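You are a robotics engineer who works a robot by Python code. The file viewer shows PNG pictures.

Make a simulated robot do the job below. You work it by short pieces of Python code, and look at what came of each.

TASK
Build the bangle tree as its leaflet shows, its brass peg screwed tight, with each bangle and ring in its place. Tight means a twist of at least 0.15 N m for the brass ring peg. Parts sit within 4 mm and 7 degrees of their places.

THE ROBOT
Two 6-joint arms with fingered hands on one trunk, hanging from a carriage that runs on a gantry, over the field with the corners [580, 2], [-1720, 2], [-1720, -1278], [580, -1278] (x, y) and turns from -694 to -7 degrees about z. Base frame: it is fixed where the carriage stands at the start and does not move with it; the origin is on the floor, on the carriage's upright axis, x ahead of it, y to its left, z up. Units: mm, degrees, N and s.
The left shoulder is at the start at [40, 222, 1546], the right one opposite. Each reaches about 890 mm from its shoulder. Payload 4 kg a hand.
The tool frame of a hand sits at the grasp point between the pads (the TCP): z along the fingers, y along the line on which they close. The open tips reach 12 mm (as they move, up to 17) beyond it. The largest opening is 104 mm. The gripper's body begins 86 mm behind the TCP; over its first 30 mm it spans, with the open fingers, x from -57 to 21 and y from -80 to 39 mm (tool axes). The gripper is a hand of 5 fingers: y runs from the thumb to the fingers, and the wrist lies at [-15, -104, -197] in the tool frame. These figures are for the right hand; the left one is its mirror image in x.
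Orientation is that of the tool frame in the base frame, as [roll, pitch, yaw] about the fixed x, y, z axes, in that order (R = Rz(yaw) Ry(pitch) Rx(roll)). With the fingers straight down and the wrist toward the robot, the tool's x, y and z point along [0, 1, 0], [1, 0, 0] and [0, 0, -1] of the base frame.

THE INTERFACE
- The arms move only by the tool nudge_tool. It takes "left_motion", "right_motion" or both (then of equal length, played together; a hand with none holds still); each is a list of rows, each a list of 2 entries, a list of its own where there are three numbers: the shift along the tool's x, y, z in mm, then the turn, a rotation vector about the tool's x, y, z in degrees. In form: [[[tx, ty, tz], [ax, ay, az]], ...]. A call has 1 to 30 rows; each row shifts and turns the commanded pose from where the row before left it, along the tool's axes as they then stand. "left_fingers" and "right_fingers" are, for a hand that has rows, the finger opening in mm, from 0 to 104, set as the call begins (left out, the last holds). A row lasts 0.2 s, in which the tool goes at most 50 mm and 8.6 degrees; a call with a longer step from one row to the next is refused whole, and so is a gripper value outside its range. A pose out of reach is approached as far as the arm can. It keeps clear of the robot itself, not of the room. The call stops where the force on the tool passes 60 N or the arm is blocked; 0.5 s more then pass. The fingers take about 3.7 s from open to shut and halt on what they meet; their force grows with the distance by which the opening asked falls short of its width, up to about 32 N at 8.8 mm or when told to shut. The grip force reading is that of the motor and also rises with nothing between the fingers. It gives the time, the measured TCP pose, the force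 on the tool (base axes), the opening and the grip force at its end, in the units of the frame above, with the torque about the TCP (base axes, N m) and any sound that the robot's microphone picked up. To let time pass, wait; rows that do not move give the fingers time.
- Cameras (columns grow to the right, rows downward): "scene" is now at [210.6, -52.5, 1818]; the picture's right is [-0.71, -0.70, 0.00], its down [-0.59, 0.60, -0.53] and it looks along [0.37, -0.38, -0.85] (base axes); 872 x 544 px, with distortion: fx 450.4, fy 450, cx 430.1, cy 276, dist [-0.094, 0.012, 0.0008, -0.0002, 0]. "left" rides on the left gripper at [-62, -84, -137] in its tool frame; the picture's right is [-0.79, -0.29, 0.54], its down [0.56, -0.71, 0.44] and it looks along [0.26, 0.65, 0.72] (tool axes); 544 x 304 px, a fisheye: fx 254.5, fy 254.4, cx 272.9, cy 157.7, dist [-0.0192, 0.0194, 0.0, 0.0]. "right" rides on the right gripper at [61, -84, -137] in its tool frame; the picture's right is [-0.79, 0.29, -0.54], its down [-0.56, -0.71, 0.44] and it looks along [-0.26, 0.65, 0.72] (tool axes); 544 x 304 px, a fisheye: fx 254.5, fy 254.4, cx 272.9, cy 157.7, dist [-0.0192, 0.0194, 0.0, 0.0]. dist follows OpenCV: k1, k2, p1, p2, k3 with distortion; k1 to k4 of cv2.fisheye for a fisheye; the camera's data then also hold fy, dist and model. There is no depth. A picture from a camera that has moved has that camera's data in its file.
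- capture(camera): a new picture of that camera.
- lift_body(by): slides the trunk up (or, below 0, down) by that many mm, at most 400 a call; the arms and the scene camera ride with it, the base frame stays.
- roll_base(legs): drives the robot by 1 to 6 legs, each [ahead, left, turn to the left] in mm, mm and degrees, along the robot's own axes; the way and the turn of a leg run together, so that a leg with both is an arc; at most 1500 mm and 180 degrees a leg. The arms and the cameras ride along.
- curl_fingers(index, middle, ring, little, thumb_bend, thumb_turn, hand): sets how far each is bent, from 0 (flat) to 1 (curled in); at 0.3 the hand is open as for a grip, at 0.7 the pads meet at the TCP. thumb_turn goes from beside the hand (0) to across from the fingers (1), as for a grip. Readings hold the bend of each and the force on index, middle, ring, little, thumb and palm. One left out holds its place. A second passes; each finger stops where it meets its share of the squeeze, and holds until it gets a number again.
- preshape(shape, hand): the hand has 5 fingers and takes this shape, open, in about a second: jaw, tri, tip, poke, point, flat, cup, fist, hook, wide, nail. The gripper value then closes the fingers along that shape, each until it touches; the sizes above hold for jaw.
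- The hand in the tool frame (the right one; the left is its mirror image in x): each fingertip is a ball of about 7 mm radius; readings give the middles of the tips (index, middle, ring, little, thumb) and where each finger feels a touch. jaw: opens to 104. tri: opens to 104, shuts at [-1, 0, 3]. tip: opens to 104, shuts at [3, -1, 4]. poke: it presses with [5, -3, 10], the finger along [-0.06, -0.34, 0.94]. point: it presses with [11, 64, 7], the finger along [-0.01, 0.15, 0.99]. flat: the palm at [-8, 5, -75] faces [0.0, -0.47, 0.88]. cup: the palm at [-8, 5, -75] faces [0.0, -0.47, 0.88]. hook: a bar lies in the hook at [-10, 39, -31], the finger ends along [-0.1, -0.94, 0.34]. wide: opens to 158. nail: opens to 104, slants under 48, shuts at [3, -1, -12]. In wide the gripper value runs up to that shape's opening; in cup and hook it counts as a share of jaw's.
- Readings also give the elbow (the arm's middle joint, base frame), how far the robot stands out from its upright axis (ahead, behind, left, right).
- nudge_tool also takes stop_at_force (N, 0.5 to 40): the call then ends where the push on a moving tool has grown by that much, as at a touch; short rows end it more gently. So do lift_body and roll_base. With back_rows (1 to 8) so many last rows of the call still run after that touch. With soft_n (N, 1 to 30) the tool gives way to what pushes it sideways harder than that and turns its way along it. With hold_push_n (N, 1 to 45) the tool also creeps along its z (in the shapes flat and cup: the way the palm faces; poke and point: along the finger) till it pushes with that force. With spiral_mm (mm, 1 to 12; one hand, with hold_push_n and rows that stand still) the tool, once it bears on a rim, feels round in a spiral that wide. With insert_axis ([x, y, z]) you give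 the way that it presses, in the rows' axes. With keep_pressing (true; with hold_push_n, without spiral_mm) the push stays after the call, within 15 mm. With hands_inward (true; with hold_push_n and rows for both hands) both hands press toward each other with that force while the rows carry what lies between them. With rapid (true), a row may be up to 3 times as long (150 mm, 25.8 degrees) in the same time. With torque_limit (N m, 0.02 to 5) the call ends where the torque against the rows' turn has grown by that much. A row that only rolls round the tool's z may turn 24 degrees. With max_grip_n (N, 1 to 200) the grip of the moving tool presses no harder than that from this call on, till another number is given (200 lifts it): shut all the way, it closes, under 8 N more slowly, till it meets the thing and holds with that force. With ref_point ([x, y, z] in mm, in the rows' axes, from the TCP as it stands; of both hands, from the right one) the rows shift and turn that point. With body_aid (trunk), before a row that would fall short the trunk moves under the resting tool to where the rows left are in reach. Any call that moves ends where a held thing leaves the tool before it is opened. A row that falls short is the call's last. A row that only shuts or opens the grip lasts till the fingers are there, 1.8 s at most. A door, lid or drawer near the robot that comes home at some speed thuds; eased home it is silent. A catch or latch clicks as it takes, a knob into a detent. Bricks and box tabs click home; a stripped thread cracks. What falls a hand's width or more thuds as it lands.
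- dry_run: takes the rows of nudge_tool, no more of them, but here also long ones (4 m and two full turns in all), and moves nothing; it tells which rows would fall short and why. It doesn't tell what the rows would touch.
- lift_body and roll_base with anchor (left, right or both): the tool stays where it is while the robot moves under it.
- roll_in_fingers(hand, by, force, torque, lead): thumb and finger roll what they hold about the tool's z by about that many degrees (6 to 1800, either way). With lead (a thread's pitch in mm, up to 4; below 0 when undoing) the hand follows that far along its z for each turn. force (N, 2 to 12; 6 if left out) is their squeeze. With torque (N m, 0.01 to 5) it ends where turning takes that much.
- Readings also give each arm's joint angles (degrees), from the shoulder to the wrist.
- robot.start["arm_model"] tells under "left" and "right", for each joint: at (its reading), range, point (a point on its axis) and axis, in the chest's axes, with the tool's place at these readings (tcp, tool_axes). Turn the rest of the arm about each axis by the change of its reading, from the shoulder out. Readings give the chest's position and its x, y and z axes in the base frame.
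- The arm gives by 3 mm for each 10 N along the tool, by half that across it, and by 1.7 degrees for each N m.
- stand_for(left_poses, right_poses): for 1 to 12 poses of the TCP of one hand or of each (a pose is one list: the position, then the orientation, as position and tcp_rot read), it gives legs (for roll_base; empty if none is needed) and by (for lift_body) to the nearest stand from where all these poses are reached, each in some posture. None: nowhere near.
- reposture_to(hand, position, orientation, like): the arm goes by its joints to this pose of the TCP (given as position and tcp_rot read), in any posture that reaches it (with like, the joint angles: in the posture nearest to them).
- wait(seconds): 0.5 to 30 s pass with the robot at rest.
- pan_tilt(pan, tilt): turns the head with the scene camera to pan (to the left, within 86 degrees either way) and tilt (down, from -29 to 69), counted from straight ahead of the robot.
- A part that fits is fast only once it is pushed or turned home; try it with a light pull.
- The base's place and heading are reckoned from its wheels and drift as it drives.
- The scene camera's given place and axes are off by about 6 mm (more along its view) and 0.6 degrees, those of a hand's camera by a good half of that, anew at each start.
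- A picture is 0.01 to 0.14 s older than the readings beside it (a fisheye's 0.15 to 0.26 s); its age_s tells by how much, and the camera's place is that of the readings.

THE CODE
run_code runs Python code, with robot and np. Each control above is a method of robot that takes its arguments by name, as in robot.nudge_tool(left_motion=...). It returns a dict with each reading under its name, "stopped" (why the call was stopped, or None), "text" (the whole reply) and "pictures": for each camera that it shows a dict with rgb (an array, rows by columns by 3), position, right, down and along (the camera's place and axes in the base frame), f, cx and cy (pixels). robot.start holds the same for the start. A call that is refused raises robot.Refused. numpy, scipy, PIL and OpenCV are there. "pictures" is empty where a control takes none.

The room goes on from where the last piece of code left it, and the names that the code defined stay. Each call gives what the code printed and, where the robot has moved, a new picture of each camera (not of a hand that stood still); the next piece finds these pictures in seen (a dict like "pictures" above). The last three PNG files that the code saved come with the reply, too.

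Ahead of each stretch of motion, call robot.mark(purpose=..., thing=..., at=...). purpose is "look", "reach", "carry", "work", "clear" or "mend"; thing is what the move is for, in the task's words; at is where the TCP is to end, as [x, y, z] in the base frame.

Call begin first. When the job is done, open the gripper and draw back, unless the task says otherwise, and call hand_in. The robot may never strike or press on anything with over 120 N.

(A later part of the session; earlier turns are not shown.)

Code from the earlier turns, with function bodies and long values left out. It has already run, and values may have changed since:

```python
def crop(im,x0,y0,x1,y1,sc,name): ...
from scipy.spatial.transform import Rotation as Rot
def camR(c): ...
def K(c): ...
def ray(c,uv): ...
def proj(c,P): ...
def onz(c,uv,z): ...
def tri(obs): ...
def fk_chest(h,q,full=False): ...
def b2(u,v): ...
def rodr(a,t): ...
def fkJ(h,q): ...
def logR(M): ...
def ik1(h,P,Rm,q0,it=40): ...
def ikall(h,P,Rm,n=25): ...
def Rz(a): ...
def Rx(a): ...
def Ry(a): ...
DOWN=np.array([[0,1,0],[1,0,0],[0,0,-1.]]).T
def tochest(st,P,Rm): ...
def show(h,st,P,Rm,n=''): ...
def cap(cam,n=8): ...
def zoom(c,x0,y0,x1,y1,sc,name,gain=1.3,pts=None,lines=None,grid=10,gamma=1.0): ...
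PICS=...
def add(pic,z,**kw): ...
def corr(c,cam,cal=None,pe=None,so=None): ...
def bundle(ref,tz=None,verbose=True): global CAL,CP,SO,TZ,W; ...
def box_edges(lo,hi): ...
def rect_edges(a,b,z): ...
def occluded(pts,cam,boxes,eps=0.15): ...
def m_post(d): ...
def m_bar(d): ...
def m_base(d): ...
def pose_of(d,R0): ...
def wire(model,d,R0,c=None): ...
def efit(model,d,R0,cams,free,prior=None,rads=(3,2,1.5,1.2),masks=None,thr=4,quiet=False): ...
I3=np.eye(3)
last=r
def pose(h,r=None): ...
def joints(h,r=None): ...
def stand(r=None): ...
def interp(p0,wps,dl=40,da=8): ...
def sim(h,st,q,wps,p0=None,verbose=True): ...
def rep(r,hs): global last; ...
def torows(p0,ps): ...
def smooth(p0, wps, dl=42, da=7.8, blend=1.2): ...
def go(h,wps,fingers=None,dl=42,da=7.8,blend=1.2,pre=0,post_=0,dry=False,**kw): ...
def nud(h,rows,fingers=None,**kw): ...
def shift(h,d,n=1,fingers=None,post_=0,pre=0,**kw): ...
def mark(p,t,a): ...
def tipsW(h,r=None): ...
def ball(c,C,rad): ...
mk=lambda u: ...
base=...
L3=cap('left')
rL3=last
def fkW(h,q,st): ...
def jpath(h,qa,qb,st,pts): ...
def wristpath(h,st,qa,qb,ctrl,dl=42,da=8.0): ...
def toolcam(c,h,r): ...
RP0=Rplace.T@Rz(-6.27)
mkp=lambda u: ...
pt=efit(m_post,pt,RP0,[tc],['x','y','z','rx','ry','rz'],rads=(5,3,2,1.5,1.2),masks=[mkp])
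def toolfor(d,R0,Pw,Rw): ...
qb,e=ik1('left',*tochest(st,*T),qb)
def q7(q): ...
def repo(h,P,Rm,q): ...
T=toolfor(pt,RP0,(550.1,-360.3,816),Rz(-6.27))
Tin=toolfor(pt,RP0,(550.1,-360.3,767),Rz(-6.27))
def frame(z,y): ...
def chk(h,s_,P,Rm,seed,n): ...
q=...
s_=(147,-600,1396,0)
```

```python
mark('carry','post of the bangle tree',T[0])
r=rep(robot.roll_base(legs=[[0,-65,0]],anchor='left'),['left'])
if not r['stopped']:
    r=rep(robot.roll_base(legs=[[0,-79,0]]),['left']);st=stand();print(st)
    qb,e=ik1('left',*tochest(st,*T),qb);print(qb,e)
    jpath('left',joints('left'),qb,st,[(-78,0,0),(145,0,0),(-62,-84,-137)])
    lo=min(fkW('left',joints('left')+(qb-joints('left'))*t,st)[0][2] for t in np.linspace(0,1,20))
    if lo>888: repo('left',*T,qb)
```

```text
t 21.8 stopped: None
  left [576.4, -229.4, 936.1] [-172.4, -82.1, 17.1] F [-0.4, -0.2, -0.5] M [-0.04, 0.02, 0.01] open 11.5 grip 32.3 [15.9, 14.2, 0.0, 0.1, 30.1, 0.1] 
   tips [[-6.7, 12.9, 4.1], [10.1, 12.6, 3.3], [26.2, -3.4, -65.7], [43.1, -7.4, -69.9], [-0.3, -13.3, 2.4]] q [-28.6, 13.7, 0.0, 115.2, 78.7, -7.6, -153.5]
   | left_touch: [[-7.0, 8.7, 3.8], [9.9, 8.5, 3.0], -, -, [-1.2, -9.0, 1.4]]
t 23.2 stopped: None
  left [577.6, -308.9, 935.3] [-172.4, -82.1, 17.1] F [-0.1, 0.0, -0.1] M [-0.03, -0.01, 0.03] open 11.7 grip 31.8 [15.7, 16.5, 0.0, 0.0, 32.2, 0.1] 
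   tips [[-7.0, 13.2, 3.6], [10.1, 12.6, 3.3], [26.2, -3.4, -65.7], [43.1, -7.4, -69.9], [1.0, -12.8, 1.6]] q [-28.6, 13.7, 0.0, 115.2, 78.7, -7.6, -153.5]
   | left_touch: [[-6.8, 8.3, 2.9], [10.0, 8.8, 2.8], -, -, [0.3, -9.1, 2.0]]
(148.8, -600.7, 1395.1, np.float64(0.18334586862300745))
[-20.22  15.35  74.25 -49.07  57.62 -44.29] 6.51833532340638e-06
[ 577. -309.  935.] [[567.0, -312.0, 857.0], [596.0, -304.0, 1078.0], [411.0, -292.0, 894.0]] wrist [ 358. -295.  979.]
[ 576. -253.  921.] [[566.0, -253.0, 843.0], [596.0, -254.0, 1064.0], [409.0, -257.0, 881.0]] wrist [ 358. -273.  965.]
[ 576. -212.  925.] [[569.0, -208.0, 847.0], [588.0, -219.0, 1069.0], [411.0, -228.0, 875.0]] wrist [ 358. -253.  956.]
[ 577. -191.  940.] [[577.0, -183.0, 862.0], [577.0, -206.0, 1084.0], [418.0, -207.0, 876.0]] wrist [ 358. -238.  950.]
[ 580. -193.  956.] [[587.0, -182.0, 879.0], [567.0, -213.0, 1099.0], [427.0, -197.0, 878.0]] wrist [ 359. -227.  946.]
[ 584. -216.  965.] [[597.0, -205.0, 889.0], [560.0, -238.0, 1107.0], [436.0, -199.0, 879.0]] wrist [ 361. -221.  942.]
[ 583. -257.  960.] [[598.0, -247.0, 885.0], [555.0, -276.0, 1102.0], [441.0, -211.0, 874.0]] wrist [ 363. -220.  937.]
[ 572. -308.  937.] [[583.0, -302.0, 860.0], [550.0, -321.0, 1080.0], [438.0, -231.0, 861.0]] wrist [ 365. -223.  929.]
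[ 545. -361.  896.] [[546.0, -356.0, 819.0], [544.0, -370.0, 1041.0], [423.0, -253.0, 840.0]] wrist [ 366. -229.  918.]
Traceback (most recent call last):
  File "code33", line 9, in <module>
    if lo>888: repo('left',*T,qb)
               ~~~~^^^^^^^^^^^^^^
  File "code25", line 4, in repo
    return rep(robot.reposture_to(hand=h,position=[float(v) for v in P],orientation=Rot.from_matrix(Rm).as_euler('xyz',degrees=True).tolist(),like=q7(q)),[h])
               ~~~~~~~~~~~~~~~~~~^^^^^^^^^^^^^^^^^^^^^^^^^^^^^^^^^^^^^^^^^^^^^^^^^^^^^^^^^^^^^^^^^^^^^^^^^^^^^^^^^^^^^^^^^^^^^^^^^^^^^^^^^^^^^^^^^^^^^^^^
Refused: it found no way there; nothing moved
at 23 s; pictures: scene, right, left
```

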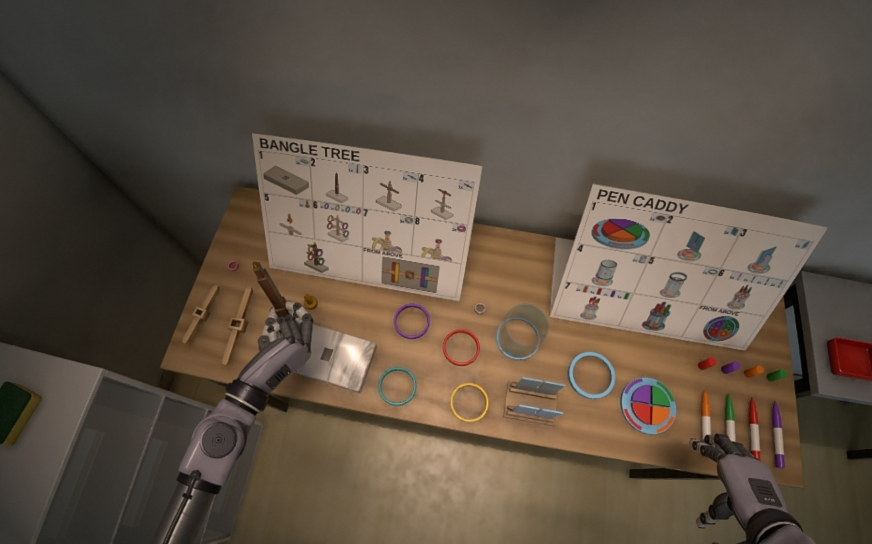

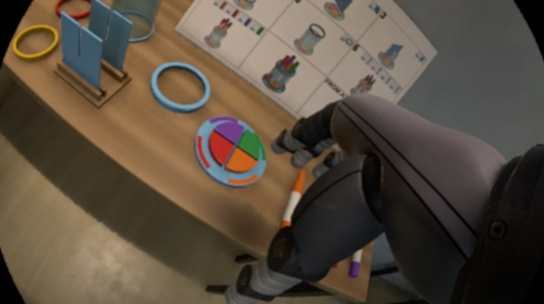

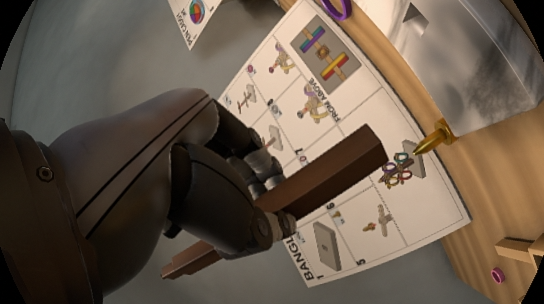

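```python
L6=cap('left');rL6=last;S6=cap('scene');R6=cap('right')
P,Rm=pose('left');wp=[((565,-315,1025),Rm)]
ok,q,_=sim('left',st,joints('left'),wp)
mark('carry','post of the bangle tree',T[0])
if ok:
    go('left',wp,dl=35)
    for Pm in [T[0],(548,-360,960),(555,-355,1025)]:
        qm,e=ik1('left',*tochest(st,Pm,T[1]),qb);print(qm,e)
        zz=[fkW('left',joints('left')+(qm-joints('left'))*t,st)[0] for t in np.linspace(0,1,20)];print(np.min(zz,0),np.max(zz,0))
        try:
            repo('left',Pm,T[1],qm);break
        except robot.Refused as ex: print(ex)
```

```text
q [ -33    8  130   36  -16 -116] err 0.000 dq 14 sv 0.10 margin 14 elbow [  28. -333. 1092.] wrist [ 346. -301. 1069.]
t 24.4 stopped: None
  left [563.7, -315.1, 1025.5] [-171.5, -82.1, 16.0] F [0.6, 0.0, -1.3] M [0.01, -0.02, 0.01] open 11.7 grip 31.9 [16.3, 15.6, 0.0, 0.1, 31.7, 0.0] 
   tips [[-7.0, 13.2, 3.6], [10.1, 12.6, 3.3], [26.2, -3.4, -65.7], [43.1, -7.4, -69.9], [0.5, -14.2, 1.8]] q [-33.0, 7.6, 0.0, 130.1, 36.1, -16.0, -115.9]
   | left_touch: [[-7.1, 9.2, 2.7], [9.2, 8.7, 2.1], -, -, [0.3, -9.5, 1.7]]
   | left joints allow a turn about the tool's z of: [50.0, -10.0]
[-20.22  15.35  74.25 -49.07  57.62 -44.29] 6.51833532340638e-06
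[ 545.12 -360.78  896.49] [ 587.02 -246.05 1024.25]
t 27.6 stopped: None
  left [552.4, -369.1, 897.2] [-145.0, -76.9, -40.5] F [-0.4, 0.4, -0.2] M [0.01, -0.02, 0.0] open 11.7 grip 31.6 [16.2, 15.5, 0.0, 0.0, 31.5, 0.0] 
   tips [[-7.0, 13.2, 3.6], [10.1, 12.6, 3.3], [26.2, -3.4, -65.7], [43.1, -7.4, -69.9], [0.5, -14.2, 1.8]] q [-26.0, 24.5, 0.0, 110.0, 99.8, -34.3, -173.6]
   | left_touch: [[-7.6, 9.3, 3.4], [10.0, 9.5, 3.7], -, -, [-0.5, -9.0, 2.7]]
at 28 s; pictures: scene, left
```

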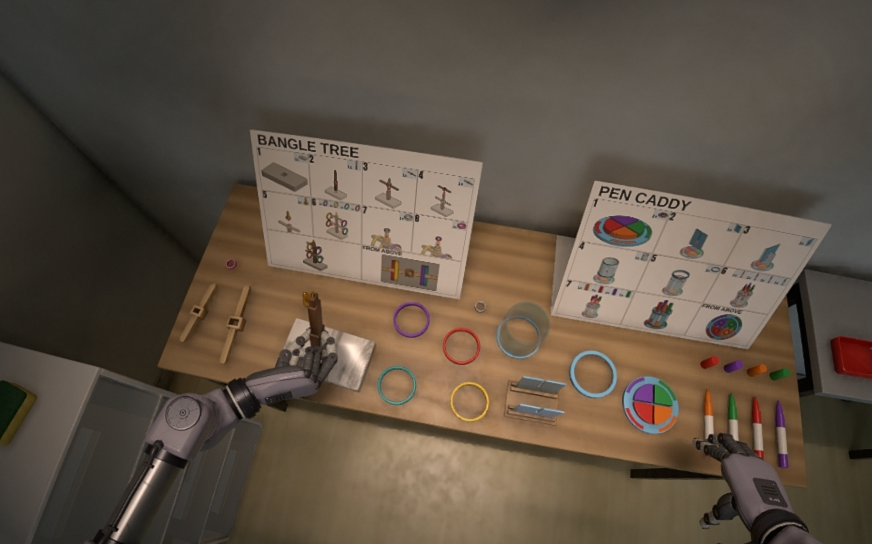

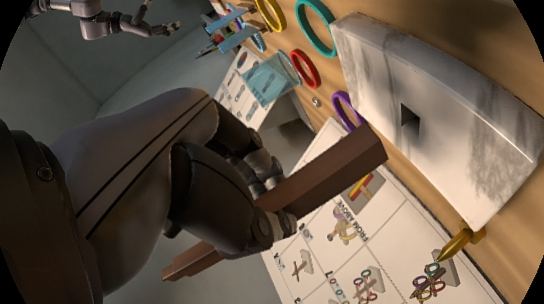

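```python
print(last['text']);st=stand()
for X in (149,100):
 for Y in (-600,-540):
  for Z in (1260,1230,1200,1170):
    s_=(X,Y,Z,0.2);o=[]
    for TT in (Tin,T):
        q,e=ik1('left',*tochest(s_,*TT),[-25,20,120,80,-35,-150]);o+=[np.round(q),round(e,3),round(np.linalg.svd(fkJ('left',q)[2])[1][-1],2)]
    print(s_,*o)
```

```text
time_s: 27.6
left_position: [552.4, -369.1, 897.2]
left_tcp_rot: [-145.0, -76.9, -40.5]
left_ft_force: [-0.4, 0.4, -0.2]
left_moment: [0.01, -0.02, 0.0]
left_opening: 11.7
left_grasp_force: 31.6
left_shape: tri
left_bend: [0.66, 0.66, 1.0, 1.0, 0.64, 1.0]
left_finger forces: [16.2, 15.5, 0.0, 0.0, 31.5, 0.0]
left_fingertips: [[-7.0, 13.2, 3.6], [10.1, 12.6, 3.3], [26.2, -3.4, -65.7], [43.1, -7.4, -69.9], [0.5, -14.2, 1.8]]
left_touch: [[-7.6, 9.3, 3.4], [10.0, 9.5, 3.7], -, -, [-0.5, -9.0, 2.7]]
left_joint angles: [-26.0, 24.5, 0.0, 110.0, 99.8, -34.3, -173.6]
left_elbow: [78.6, -236.5, 1089.9]
right_position: [432.4, -1021.0, 908.2]
right_tcp_rot: [-180.0, 0.0, 90.2]
right_ft_force: [0.4, 0.2, -0.7]
right_moment: [0.01, 0.01, 0.0]
right_opening: 103.7
right_grasp_force: 0.1
right_shape: jaw
right_bend: [0.3, 0.3, 0.3, 0.3, 0.3, 0.98]
right_finger forces: [0.0, 0.0, 0.0, 0.1, 0.0, 0.0]
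right_fingertips: [[10.6, 58.0, 2.6], [-10.6, 59.6, 4.1], [-31.5, 58.7, -0.1], [-55.0, 54.6, -17.9], [-0.5, -58.9, 1.3]]
right_joint angles: [-56.1, 62.3, 0.0, 120.2, -5.7, -28.9, 67.2]
right_elbow: [72.0, -1130.3, 1271.4]
trunk travel left (down, up): [-559.0, 241.0]
robot x, y, heading: [151.4, -597.1, 0.4]
stands out: [419.0, 151.0, 432.0, 607.0]
chest position: [150.6, -600.6, 1386.2]
chest axes: [[1.0, 0.0032, 0.0], [-0.0032, 1.0, 0.0], [0.0, 0.0, 1.0]]
head pan, tilt: [10.0, 66.0]
(149, -600, 1260, 0.2) [ -29.   38.  114.  135.  -32. -172.] 0.447 0.18 [ -31.   48.  122.  142.  -23. -172.] 0.446 0.11
(149, -600, 1230, 0.2) [ -31.   44.  119.  138.  -26. -172.] 0.433 0.14 [ -32.   55.  126.  150.  -18. -172.] 0.506 0.08
(149, -600, 1200, 0.2) [ -32.   50.  124.  145.  -21. -172.] 0.463 0.1 [ -37.   66.  138.  130.    2. -172.] 0.107 0.04
(149, -600, 1170, 0.2) [ -32.   57.  127.  154.  -16. -172.] 0.533 0.07 [ -43.   61.  141.   76.    6. -128.] 0.177 0.01
(149, -540, 1260, 0.2) [ -29.   23.  119.  108.  -35. -172.] 0.176 0.18 [ -31.   26.  129.   99.  -31. -169.] 0.0 0.15
(149, -540, 1230, 0.2) [ -30.   25.  125.  103.  -32. -172.] 0.041 0.16 [ -32.   28.  135.   92.  -29. -160.] 0.0 0.14
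(149, -540, 1200, 0.2) [ -31.   27.  131.   97.  -30. -166.] 0.0 0.14 [ -32.   29.  140.   84.  -28. -150.] 0.0 0.14
(149, -540, 1170, 0.2) [ -32.   28.  137.   89.  -28. -156.] 0.0 0.14 [ -32.   31.  144.   76.  -27. -140.] 0.007 0.15
(100, -600, 1260, 0.2) [ -21.   33.  109.  123.  -35. -172.] 0.258 0.2 [ -23.   40.  119.  121.  -28. -172.] 0.116 0.14
(100, -600, 1230, 0.2) [ -22.   37.  115.  122.  -31. -172.] 0.172 0.16 [ -24.   45.  124.  121.  -23. -172.] 0.03 0.1
(100, -600, 1200, 0.2) [ -23.   42.  121.  121.  -26. -172.] 0.084 0.12 [ -25.   51.  129.  121.  -17. -169.] 0.0 0.06
(100, -600, 1170, 0.2) [ -24.   47.  126.  121.  -21. -172.] 0.0 0.08 [ -25.   60.  132.  131.  -11. -172.] 0.005 0.02
(100, -540, 1260, 0.2) [ -20.   19.  114.  101.  -38. -172.] 0.065 0.2 [ -22.   21.  124.   92.  -36. -163.] 0.0 0.19
(100, -540, 1230, 0.2) [ -21.   20.  120.   96.  -37. -168.] 0.0 0.19 [ -22.   22.  129.   86.  -35. -154.] 0.0 0.19
(100, -540, 1200, 0.2) [ -22.   22.  126.   90.  -36. -159.] 0.0 0.19 [ -22.   23.  134.   80.  -35. -146.] 0.0 0.19
(100, -540, 1170, 0.2) [ -22.   23.  131.   84.  -35. -151.] 0.0 0.19 [ -21.   24.  138.   74.  -36. -137.] 0.0 0.2
at 28 s; pictures: none, as the robot has not moved
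```

```python
for s_ in [(50,-540,1225,0.2),(20,-560,1235,0.2),(0,-580,1240,0.2),(-20,-580,1255,0.2)]:
    print(s_)
    sd=[-25,20,120,80,-35,-150]
    chk('left',s_,*T,sd,'T');chk('left',s_,*Tin,sd,'Tin');chk('left',s_,Tin[0]+[-45,10,30],Tin[1],sd,'out')
    chk('left',s_,(577,-156,777),Rz(90)@DOWN,[10,0,70,-45,-90,90],'lbar')
    chk('left',s_,(585,-69,777),Rz(80)@DOWN,[10,0,70,-45,-90,90],'sbar')
    for z in (1010,870):chk('left',s_,(553,-330,z),Rz(-6)@DOWN,[0,0,100,0,-60,0],'place')
    chk('left',s_,(550,-360,1010),Rz(-10)@DOWN,[0,0,100,0,-60,0],'top')
    chk('left',s_,(656,-291,775),DOWN,[0,0,100,0,-60,0],'peg')
```

```text
(50, -540, 1225, 0.2)
   T [ -13.   18.  123.   82.  -41. -151.]  det 0.52
   Tin [ -13.   17.  115.   90.  -41. -163.]  det 0.62
   out [ -21.   25.  126.   92.  -34. -159.]  det 0.38
   lbar [ 24.   1.  74. -37. -96.  85.]  det 1.71
   sbar [ 23.  12.  73. -25. -88.  75.]  det 1.60
   place [  31.  -14.  122.  -12. -115.  -12.] FAIL det 0.72
   place [ 13. -12. 116.  -8. -92. -10.]  det 0.92
   top [  31.  -21.  122.  -16. -115.  -17.] FAIL det 0.74
   peg [ 22.  -3.  84.  -3. -69.   0.]  det 1.45
(20, -560, 1235, 0.2)
   T [  -8.   21.  116.   88.  -40. -154.]  det 0.59
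   Tin [  -8.   20.  107.   96.  -41. -167.]  det 0.70
   out [ -16.   27.  119.   98.  -35. -162.]  det 0.44
   lbar [ 30.   3.  63. -35. -91.  87.]  det 1.72
   sbar [ 30.  13.  61. -25. -82.  76.]  det 1.57
   place [  32.   -8.  117.   -4. -112.   -7.]  det 0.84
   place [ 16.  -7. 110.  -3. -89.  -7.]  det 1.06
   top [  32.  -13.  117.   -8. -112.  -12.]  det 0.85
   peg [ 27.  -0.  74.  -0. -64.  -0.]  det 1.47
(0, -580, 1240, 0.2)
   T [  -5.   24.  111.   94.  -41. -158.]  det 0.63
   Tin [  -4.   22.  102.  101.  -42. -170.]  det 0.76
   out [ -13.   30.  114.  104.  -36. -166.]  det 0.49
   lbar [ 34.   5.  55. -33. -87.  88.]  det 1.64
   sbar [ 35.  14.  51. -25. -76.  77.]  det 1.42
   place [  33.   -3.  113.    1. -110.   -5.]  det 0.92
   place [ 18.  -2. 106.   2. -87.  -6.]  det 1.16
   top [  33.   -8.  113.   -2. -110.   -9.]  det 0.93
   peg [ 31.   2.  67.   2. -61.  -1.]  det 1.41
(-20, -580, 1255, 0.2)
   T [  -1.   22.  105.   95.  -43. -161.]  det 0.75
   Tin [   0.   20.   95.  102.  -45. -172.] FAIL det 0.88
   out [  -9.   27.  108.  104.  -39. -168.]  det 0.61
   lbar [ 39.   4.  43. -34. -82.  92.]  det 1.43
   sbar [ 41.  13.  38. -27. -69.  80.]  det 1.12
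   place [  34.   -2.  109.    1. -105.   -5.]  det 1.05
   place [ 20.  -2. 100.   2. -83.  -6.]  det 1.28
   top [  34.   -7.  109.   -1. -106.   -9.]  det 1.06
   peg [ 35.   2.  57.   2. -55.  -1.]  det 1.25
at 28 s; pictures: none, as the robot has not moved
```

```python
q=joints('left');ok=True
for s_ in [(120,-591,1386),(80,-579,1386),(20,-560,1386),(20,-560,1300),(20,-560,1215)]:
    q,e=ik1('left',*tochest((*s_,.18),*pose('left')),q);print(s_,np.round(q),round(e,4));ok&=e<2e-3
if ok:
    mark('mend','post of the bangle tree',pose('left')[0])
    r=rep(robot.roll_base(legs=[[-130,41,0]],anchor='left'),['left'])
    print(r['right_position'])
    if not r['stopped'] and r['right_position'][0]<320:
        r=rep(robot.lift_body(by=-171,anchor='left'),['left'])
    st=stand();print(st)
```

```text
(120, -591, 1386) [ -21.   20.  108.   93.  -37. -169.] 0.0001
(80, -579, 1386) [ -15.   16.  104.   87.  -40. -166.] 0.0002
(20, -560, 1386) [  -5.   10.   95.   80.  -44. -164.] 0.0
(20, -560, 1300) [  -6.   11.  112.   67.  -47. -144.] 0.0
(20, -560, 1215) [  -4.   12.  124.   58.  -54. -128.] 0.0
t 31.0 stopped: None
  left [552.8, -369.4, 896.9] [-145.4, -77.0, -40.2] F [-0.9, 1.1, -0.1] M [0.05, 0.02, 0.01] open 11.7 grip 31.9 [16.2, 15.4, 0.0, 0.1, 31.5, 0.1] 
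   tips [[-7.0, 13.2, 3.6], [10.1, 12.6, 3.3], [26.2, -3.4, -65.7], [43.1, -7.4, -69.9], [0.5, -14.2, 1.8]] q [-4.3, 10.4, 0.0, 95.2, 80.3, -43.7, -164.2]
   | left_touch: [[-6.8, 9.1, 2.2], [10.5, 9.0, 3.3], -, -, [0.2, -9.0, 1.7]]
[303.2, -982.1, 908.3]
t 34.0 stopped: None
  left [552.0, -369.2, 897.1] [-145.0, -76.9, -40.5] F [-0.7, 0.0, -0.4] M [0.02, -0.04, -0.03] open 11.7 grip 32.1 [16.3, 14.5, 0.0, 0.0, 30.7, 0.1] 
   tips [[-7.0, 13.2, 3.6], [10.3, 11.7, 3.5], [26.2, -3.4, -65.7], [43.1, -7.4, -69.9], [-1.5, -14.6, 1.7]] q [-4.4, 12.3, 0.0, 123.9, 57.7, -53.8, -128.0]
   | left_touch: [[-6.8, 8.8, 3.4], [10.4, 7.6, 2.9], -, -, [-1.1, -9.1, 1.3]]
(19.0, -561.0, 1213.9, np.float64(0.18334586862300745))
at 34 s; pictures: scene, right
```

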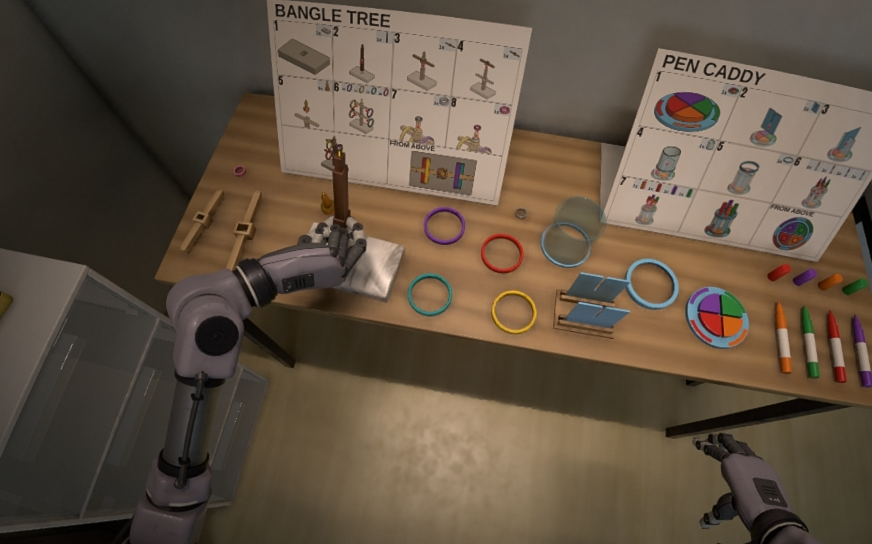

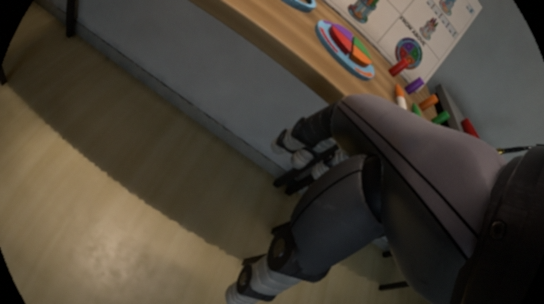

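```python
L7=cap('left');rL7=last;S7=cap('scene')
tc=toolcam(L7,'left',rL7)
mkp=lambda u:((u[:,0]>300)|((u[:,1]>256)&(u[:,0]<218)))
pt=efit(m_post,pt,RP0,[tc],['x','y','z','rx','ry','rz'],rads=(7,5,3,2,1.5,1.2),masks=[mkp])
c=corr(L7,'left');P,Rm=pose('left')
zl7=zoom(c,136,0,544,304,4,'a.png',gain=1.1,gamma=.8,grid=20,lines=[w@Rm.T+P for w in wire(m_post,pt,RP0,tc)]+wire(m_base,base,I3,c))
zs7=zoom(S7,150,0,550,340,4,'b.png',gain=1.2,grid=20)
```

```text
{'x': -78.75, 'y': 2.35, 'z': 3.47, 'rx': 2.95, 'ry': -0.34, 'rz': -2.48} n [311] mad 0.17
at 34 s; pictures: a.png, b.png
```

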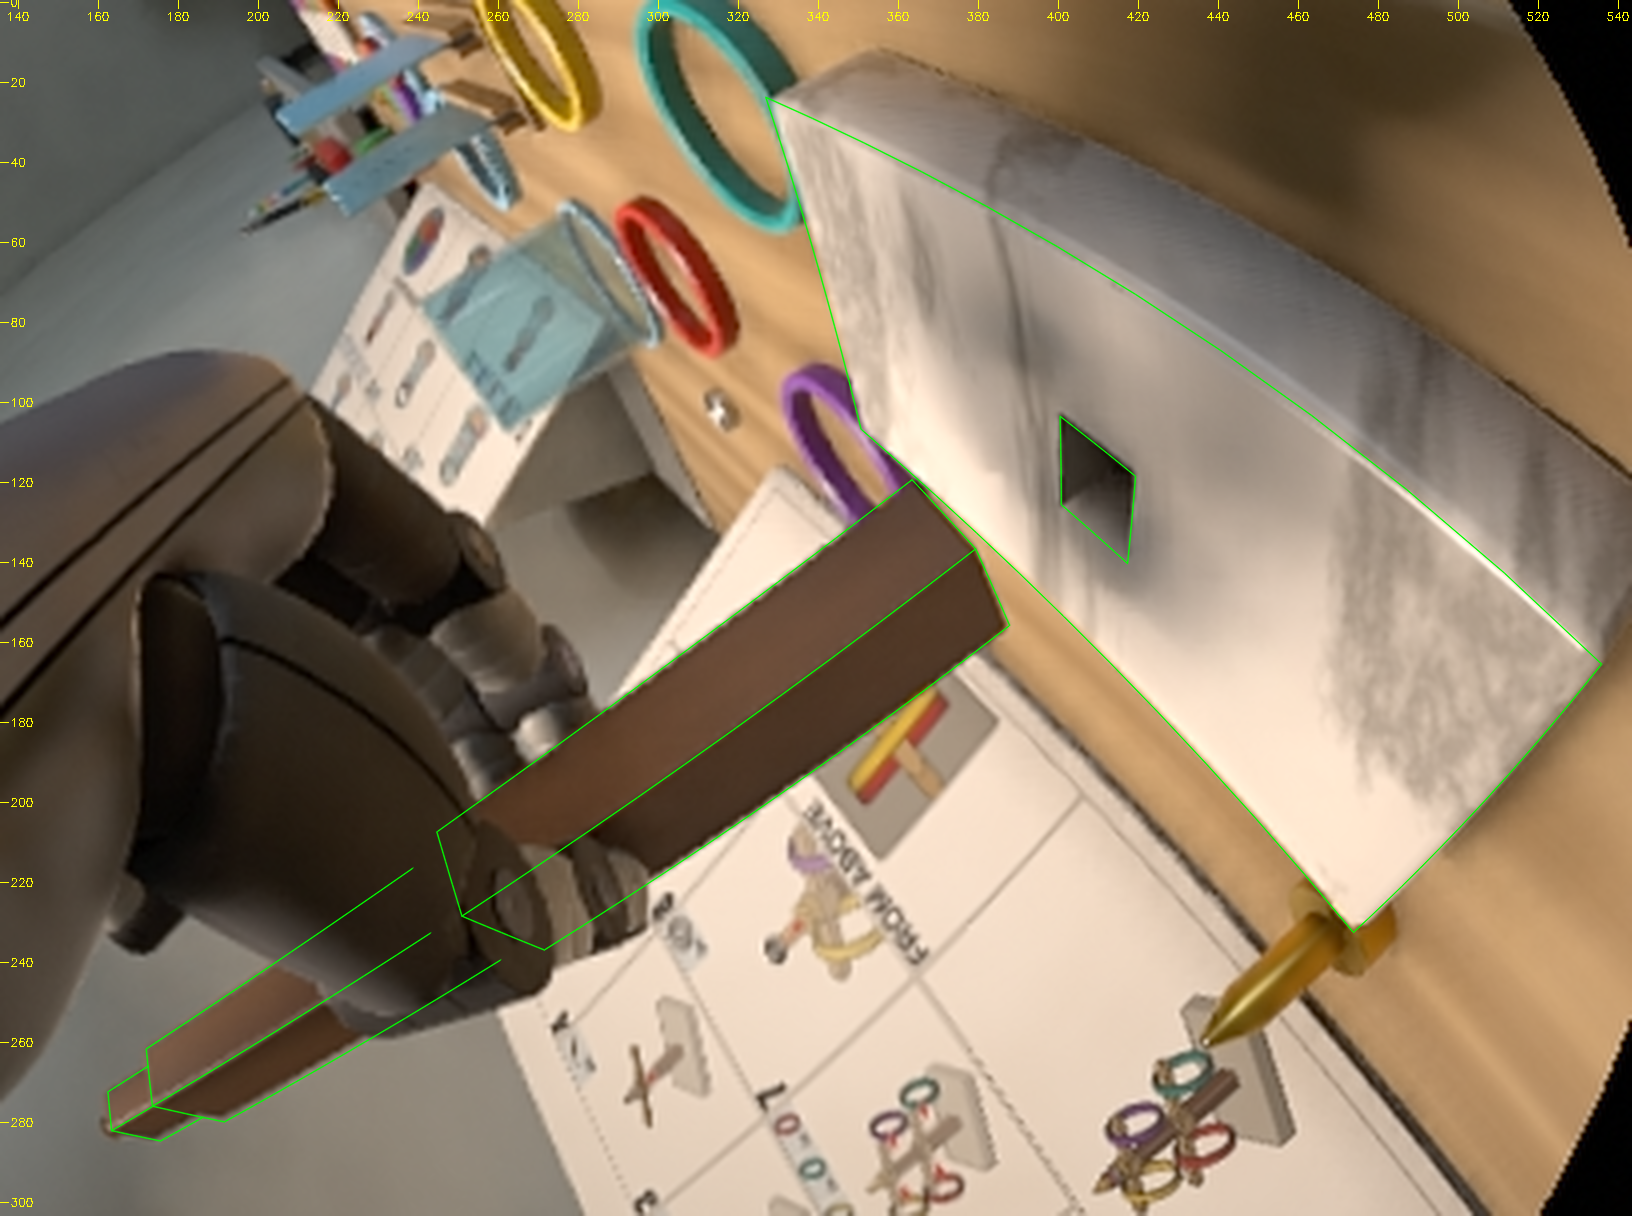

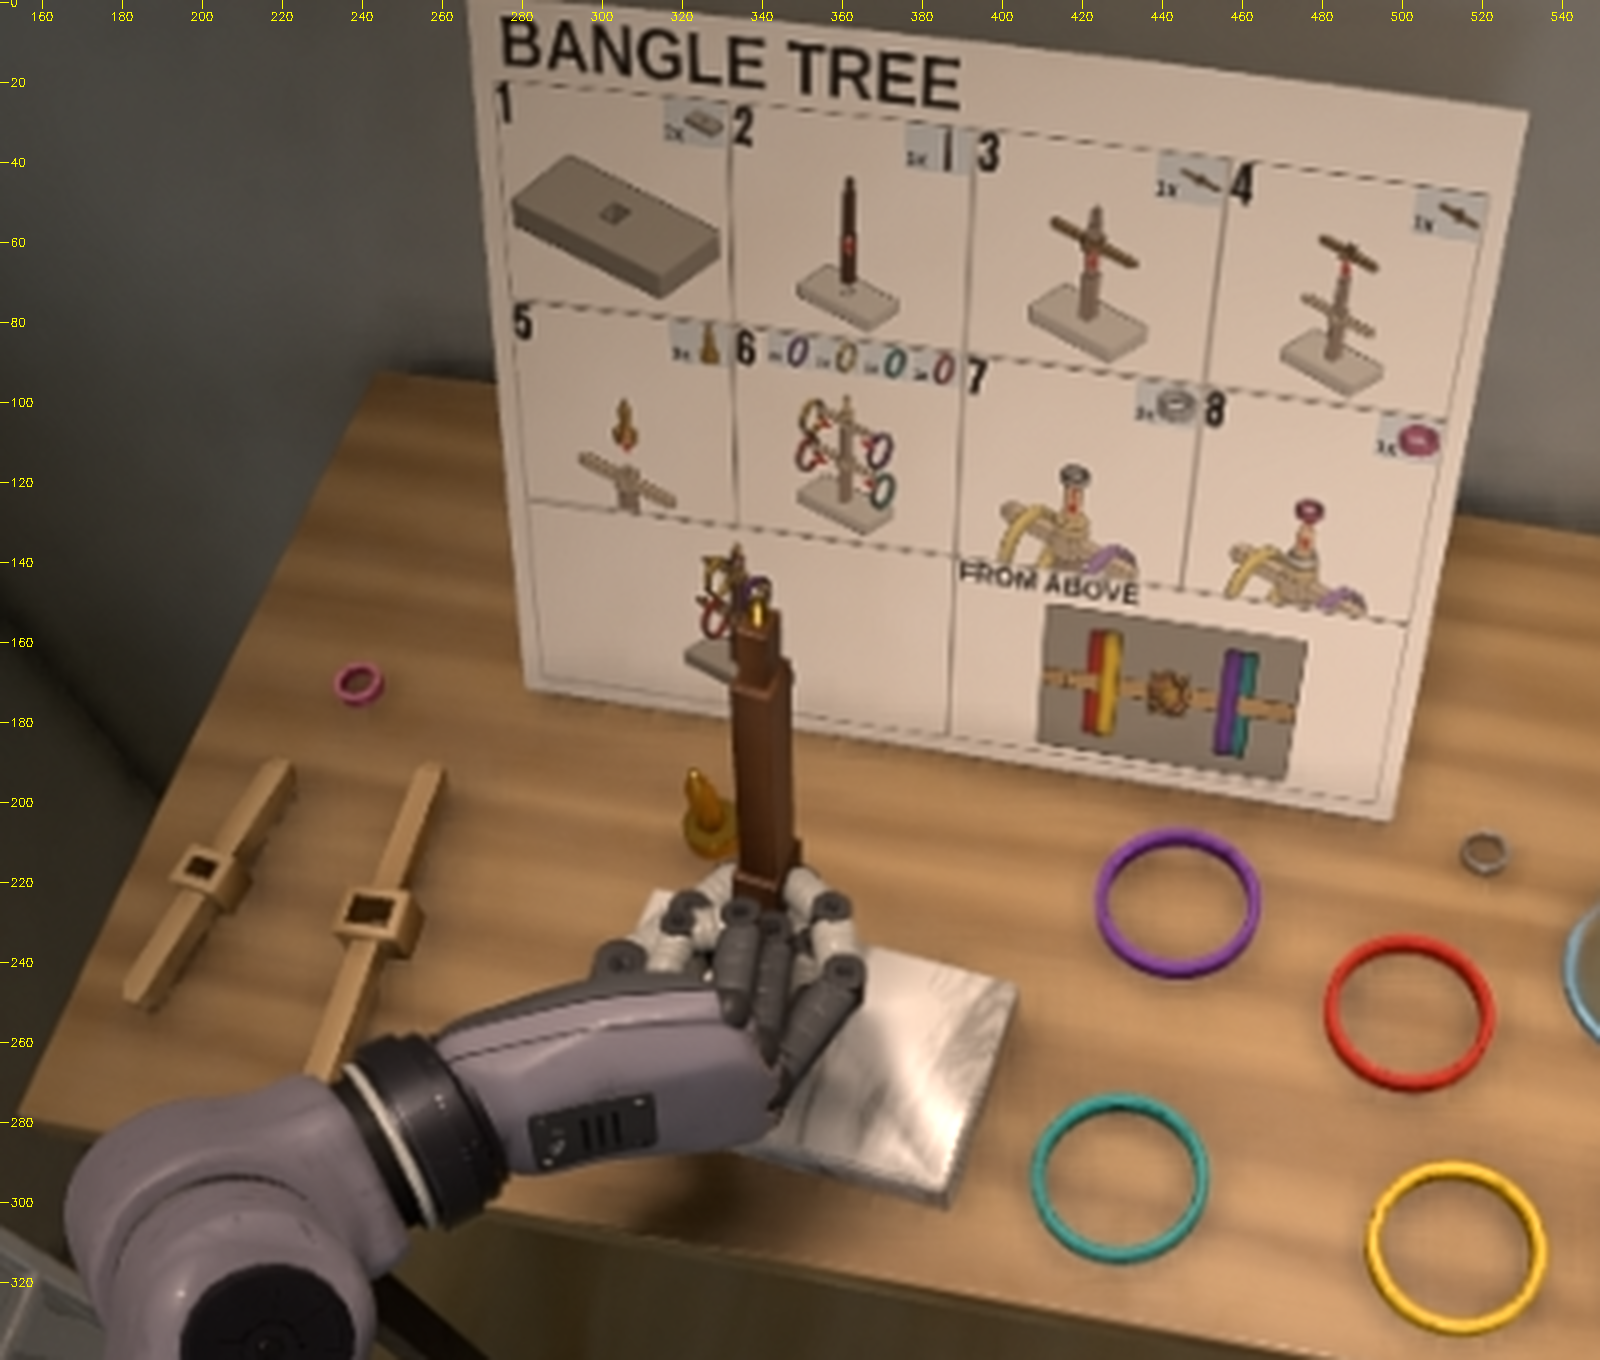

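```python
PICS['L7']=(L7,'left',2);PICS['S7']=(S7,'scene',2)
add('L7',zl7,bNR=(768,98),bFR=(862,430),bFL=(1353,931),bNL=(1600,663),hNR=(1060,415),hNL=(1136,477),hFR=(1062,506),pegtip=(1203,1047),silver=(719,409),leafBR=(775,463),gBL=(998,718),gTL=(882,859),red=(676,276))
add('S7',zs7,leafTR=(1530,112),leafBR=(1391,823),leafBL=(525,687),tFL=(378,370),tNL=(17,1117),pink=(358,684),silver=(1485,853),purple=(1178,902),red=(1409,1013),teal=(1120,1178),yellow=(1456,1247),pegtip=(694,772),Shub=(201,867),Lhub=(369,910),gTL=(1046,603),gTR=(1309,642),gBR=(1287,783),gBL=(1036,742),bFR=(1020,986),bNR=(945,1189))
bundle(2,verbose=False)
print({k:W[k] for k in ['bNR','bFR','bFL','bNL','hNR','Lhub','Shub','pegtip']})
mkb=lambda u:~((u[:,0]>360)&(u[:,0]<385)&(u[:,1]>112))
base=efit(m_base,base,I3,[CP['L7'],CP['L1'],CP['S1'],CP['L2']],['x','y','z','rz','a','b','ha','hb'],rads=(2.5,1.5,1.2,1),masks=[mkb,None,None,lambda u:u[:,0]>258])
def toworld(d,R0,h,r,R0w):
    P,Rm=pose(h,r);p,rr=pose_of(d,R0);Rw=Rm@rr@R0w.T;pw=P+Rm@p
    z=Rw[:,2];ax=np.cross([0,0,1],z);ax=ax/(np.linalg.norm(ax)+1e-12)*np.arccos(np.clip(z[2],-1,1));M=Rot.from_rotvec(ax).as_matrix().T@Rw
    return dict(d,x=pw[0],y=pw[1],z=pw[2],rx=np.degrees(ax[0]),ry=np.degrees(ax[1]),rz=np.degrees(np.arctan2(M[1,0],M[0,0])))
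P6=['x','y','z','rx','ry','rz']
pw=toworld(pt,RP0,'left',rL7,I3);print({k:round(pw[k],2) for k in P6})
pw=efit(m_post,pw,I3,[CP['L7'],CP['S7']],P6+['a1','b1','a2','b2','a3','b3','h2','h3'],rads=(2.5,1.5,1.2,1),masks=[mkp,lambda u:u[:,1]<215],prior=dict(h2=.7,h3=.7))
```

```text
cal {'scene': array([ 8.76,  0.48,  8.16,  0.  , -0.03, -0.2 , -0.06, -0.25, -0.65]), 'left': array([-1.28,  0.66, -1.3 , -0.  , -0.06,  0.24, -0.06,  0.26, -0.62]), 'right': array([-0.59, -0.4 , -0.98, -0.17, -0.05,  0.12, -0.06,  0.02,  0.03])} 
stands {0: array([ 1.34, -0.06,  0.  ]), 1: array([-0.21, -0.3 ,  0.08])} table 762.8040480386741 +- 1.134132331549695
S0 rms 0.38 [-0.08 -0.05  0.15  0.    0.   -0.06] [('pButtR', [-0.0, -1.0]), ('gTL', [-0.1, -1.3]), ('gBR', [0.2, 2.0])]
R0 rms 0.43 [ 0.22  0.2   0.64  0.06 -0.05 -0.03] [('tFL', [1.1, -0.2]), ('pegtip', [1.2, -1.1]), ('pButtR', [1.0, -0.3])]
L0 rms 0.33 [-0.08 -0.16 -0.13  0.13  0.03  0.1 ] []
S1 rms 0.23 [ 0.07 -0.74 -0.36  0.04 -0.01  0.04] []
R1 rms 0.13 [-0.26 -0.   -0.59 -0.13  0.03  0.07] []
L1 rms 0.30 [-0.39  0.49 -0.15  0.14  0.03  0.04] [('bNL', [1.1, 0.2])]
L2 rms 0.41 [ 0.13  0.9   0.65 -0.1  -0.11 -0.09] [('bNL', [-1.7, -0.1])]
L4 rms 0.34 [ 0.44 -0.64 -0.11 -0.23 -0.02 -0.02] []
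L7 rms 0.23 [-0.06 -0.42 -0.13  0.03  0.04  0.05] []
S7 rms 0.28 [ 0.01  0.44  0.06 -0.04  0.   -0.01] []
{'bNR': array([ 491.52, -438.4 ,  788.58]), 'bFR': array([ 589.54, -449.38,  788.7 ]), 'bFL': array([ 608.09, -281.84,  789.  ]), 'bNL': array([ 509.88, -271.33,  789.13]), 'hNR': array([ 536.06, -368.09,  789.01]), 'Lhub': array([ 577.02, -155.57,  783.62]), 'Shub': array([585.4 , -68.89, 784.04]), 'pegtip': array([ 655.02, -291.14,  813.49])}
{'x': 549.89, 'y': -360.13, 'z': 788.81, 'rz': -6.05, 'a': 97.94, 'b': 168.38, 'ha': 25.53, 'hb': 18.41} n [368, 192, 204, 167] mad 0.24
{'x': np.float64(541.57), 'y': np.float64(-360.21), 'z': np.float64(819.45), 'rx': np.float64(6.04), 'ry': np.float64(10.42), 'rz': np.float64(-2.29)}
{'x': 540.77, 'y': -359.96, 'z': 819.92, 'rx': 6.05, 'ry': 9.84, 'rz': -4.32, 'a1': 25.42, 'b1': 17.24, 'a2': 18.42, 'b2': 13.77, 'a3': 12.41, 'b3': 9.95, 'h2': 190.31, 'h3': 210.05} n [315, 116] mad 0.12
at 34 s; pictures: none, as the robot has not moved
```

```python
tc3=toolcam(L3,'left',rL3)
p3=efit(m_post,dict(pt,y=0,rz=0,rx=0),RP0,[tc3],P6,rads=(5,3,2,1.5,1.2),masks=[mkp])
tc=toolcam(L7,'left',rL7);pt=efit(m_post,pt,RP0,[tc],P6,rads=(2,1.5,1.2),masks=[mkp])
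pw=toworld(pt,RP0,'left',rL7,I3)
pw=efit(m_post,pw,I3,[CP['L7'],CP['S7']],P6,rads=(2.5,1.5,1.2,1),masks=[mkp,lambda u:u[:,1]<215])
zoom(CP['S7'],310,135,370,230,12,'a.png',gain=1.5,gamma=.8,lines=wire(m_post,pw,I3,CP['S7']))
zoom(CP['S7'],310,135,370,230,12,'b.png',gain=1.5,gamma=.8)
zoom(CP['L7'],340,90,440,170,12,'c.png',gain=1.3,gamma=.7)
```

```text
{'x': -77.22, 'y': -3.62, 'z': 1.94, 'rx': 3.3, 'ry': -0.2, 'rz': 0.77} n [300] mad 0.12
{'x': -78.56, 'y': 2.65, 'z': 3.47, 'rx': 2.92, 'ry': -0.31, 'rz': -2.45} n [311] mad 0.17
{'x': 541.11, 'y': -360.6, 'z': 819.72, 'rx': 5.74, 'ry': 9.94, 'rz': -2.32} n [273, 133] mad 0.14
at 34 s; pictures: a.png, b.png, c.png
```

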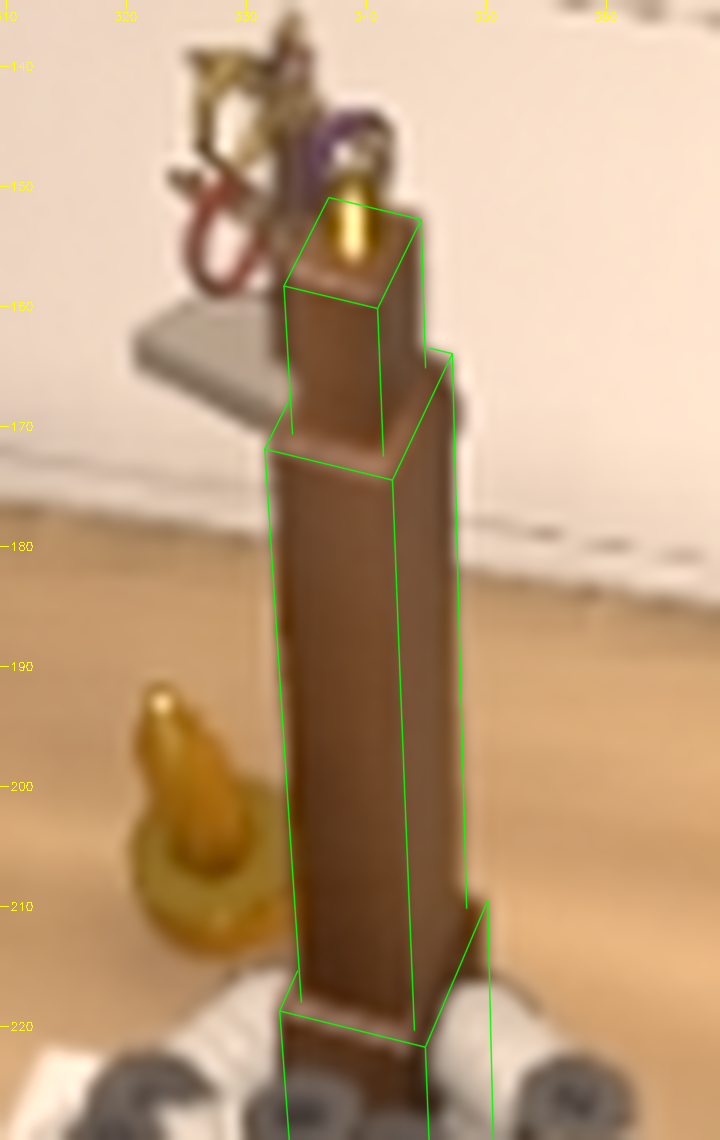

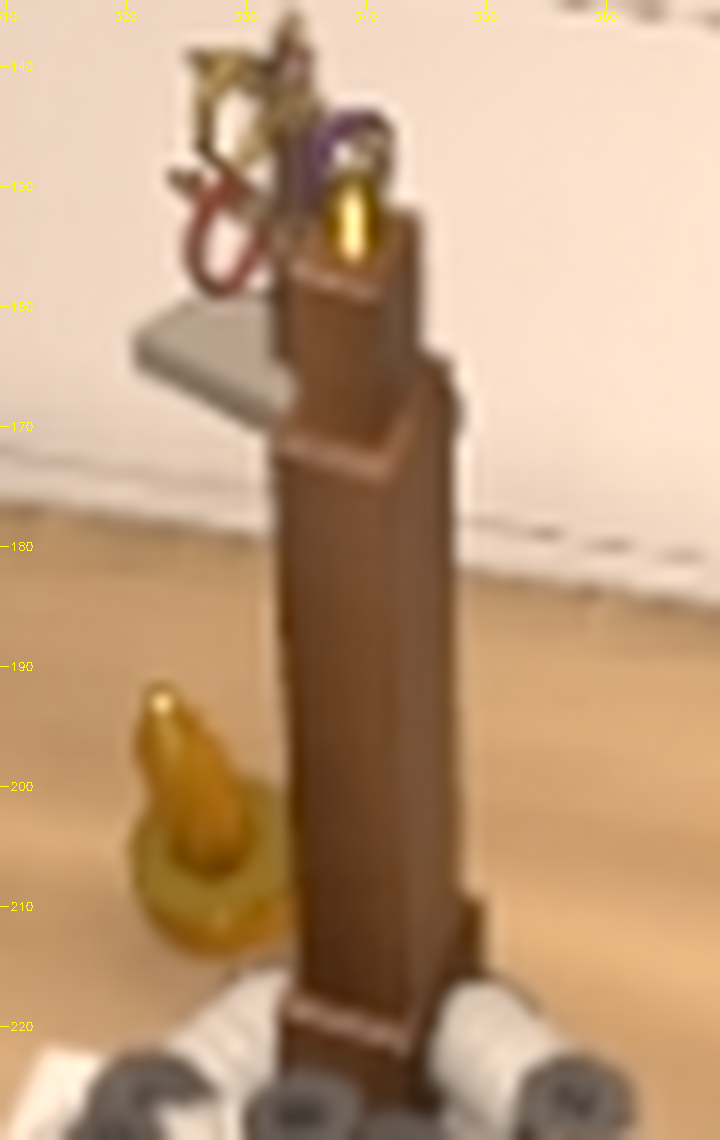

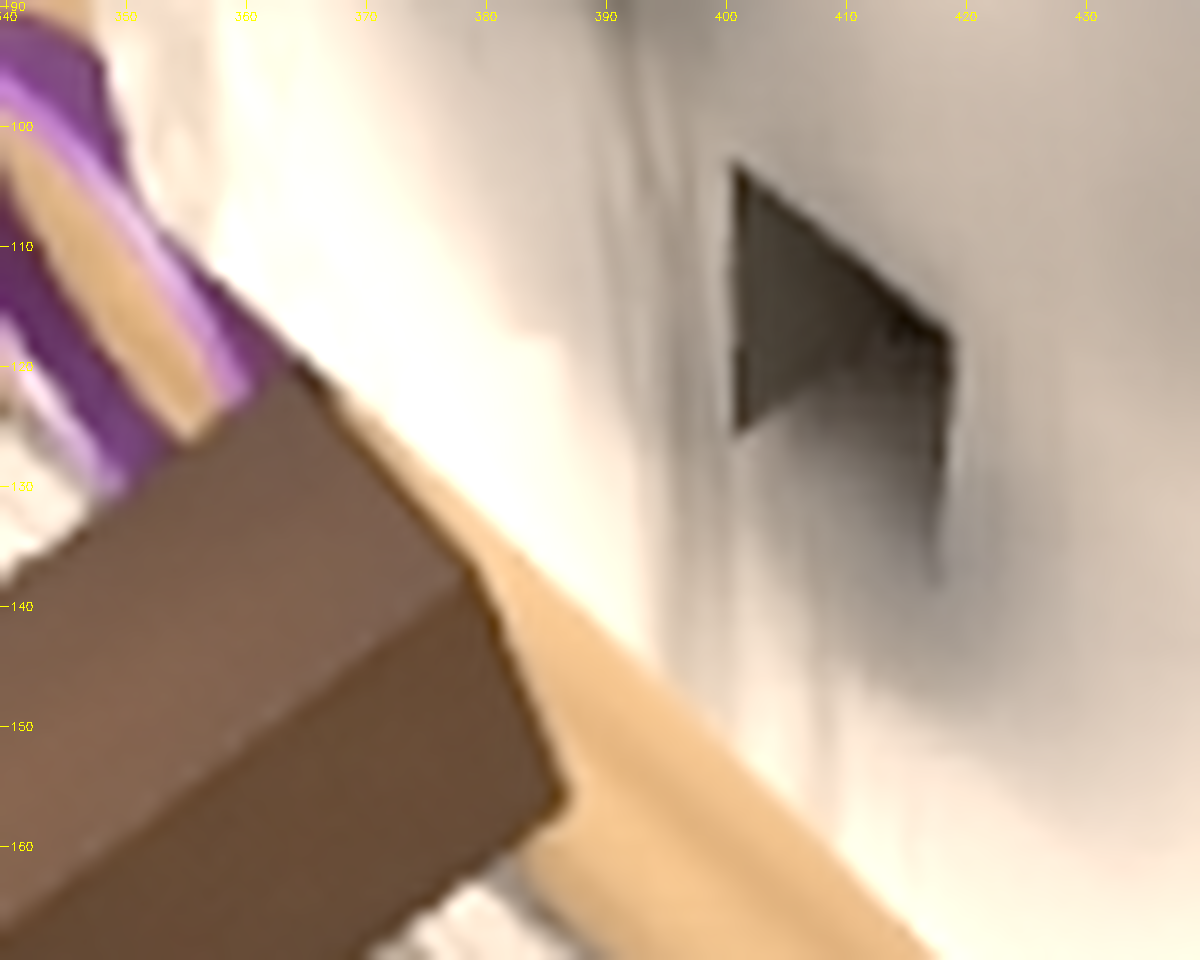

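```python
p3=efit(m_post,dict(p3,rx=0,a1=25.2,b1=17.3,a2=19,b2=13.5,a3=13,b3=9.6,h1=99.3,h2=190.3,h3=211),RP0,[tc3],['x','y','z','ry','rz','a1','b1','a2','b2'],rads=(2,1.5,1.2),masks=[mkp])
dims={k:p3[k] for k in p3 if k not in P6}
pt=efit(m_post,dict(pt,**dims),RP0,[tc],P6,rads=(2,1.5,1.2),masks=[mkp])
pw0=toworld(pt,RP0,'left',rL7,I3);print({k:round(float(pw0[k]),2) for k in P6})
pw=efit(m_post,pw0,I3,[CP['L7'],CP['S7']],P6,rads=(2.5,1.5,1.2,1),masks=[mkp,lambda u:u[:,1]<215])
T=toolfor(pt,RP0,(549.7,-360.2,793),Rz(-6.2));print(T[0])
ok,q,mg=sim('left',st,joints('left'),[T,(T[0]-[0,0,28],T[1])])
if ok:
    mark('carry','post of the bangle tree',T[0])
    go('left',[T],dl=15,da=4)
    L8=cap('left');rL8=last;S8=cap('scene')
    tc=toolcam(L8,'left',rL8);pt=efit(m_post,pt,RP0,[tc],P6,rads=(3,2,1.5,1.2),masks=[mkp])
    pw=toworld(pt,RP0,'left',rL8,I3);print({k:round(float(pw[k]),2) for k in P6})
    c=corr(L8,'left');zoom(c,300,10,544,250,6,'a.png',gain=1.2,gamma=.8,lines=wire(m_post,pw,I3,c)+wire(m_base,base,I3,c))
    zoom(c,345,105,415,170,14,'b.png',gain=1.3,gamma=.7)
```

```text
{'x': -77.18, 'y': -2.54, 'z': 4.25, 'ry': 0.85, 'rz': 0.32, 'a1': 27.02, 'b1': 17.4, 'a2': 20.45, 'b2': 13.54} n [294] mad 0.08
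{'x': -78.61, 'y': 3.99, 'z': 6.16, 'rx': -0.4, 'ry': 1.14, 'rz': -2.99} n [324] mad 0.17
{'x': 544.06, 'y': -362.07, 'z': 818.88, 'rx': 5.41, 'ry': 9.14, 'rz': -5.72}
{'x': 542.68, 'y': -361.48, 'z': 819.18, 'rx': 5.61, 'ry': 9.36, 'rz': -6.01} n [317, 110] mad 0.18
[ 545.08 -359.87  871.81]
  q [  -9   19  117   83  -39 -150] err 0.000 dq 10 sv 0.22 margin 22 elbow [  37. -227.  888.] wrist [ 360. -237.  896.]
  q [  -9   18  112   88  -39 -158] err 0.000 dq 4 sv 0.21 margin 14 elbow [  38. -230.  886.] wrist [ 360. -237.  868.]
t 35.1 stopped: None
  left [545.8, -359.8, 872.4] [-107.6, -86.7, -78.0] F [0.3, -0.6, 0.5] M [0.01, -0.02, -0.01] open 11.9 grip 32.2 [15.9, 15.2, 0.0, 0.0, 31.2, 0.0] 
   tips [[-7.0, 13.2, 3.6], [10.3, 11.7, 3.5], [26.2, -3.4, -65.7], [43.1, -7.4, -69.9], [-1.5, -14.6, 1.7]] q [-8.8, 18.3, 0.0, 117.0, 82.0, -39.0, -150.5]
   | left_touch: [[-7.2, 9.2, 2.2], [10.4, 8.1, 2.7], -, -, [-0.3, -9.1, 2.1]]
   | left joints allow a turn about the tool's z of: [50.0, -40.0]
{'x': -80.12, 'y': 3.81, 'z': 7.81, 'rx': -0.25, 'ry': 1.82, 'rz': -2.8} n [326] mad 0.17
{'x': 552.24, 'y': -359.83, 'z': 792.07, 'rx': 0.26, 'ry': -0.84, 'rz': -5.92}
at 35 s; pictures: scene, left, a.png, b.png
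```

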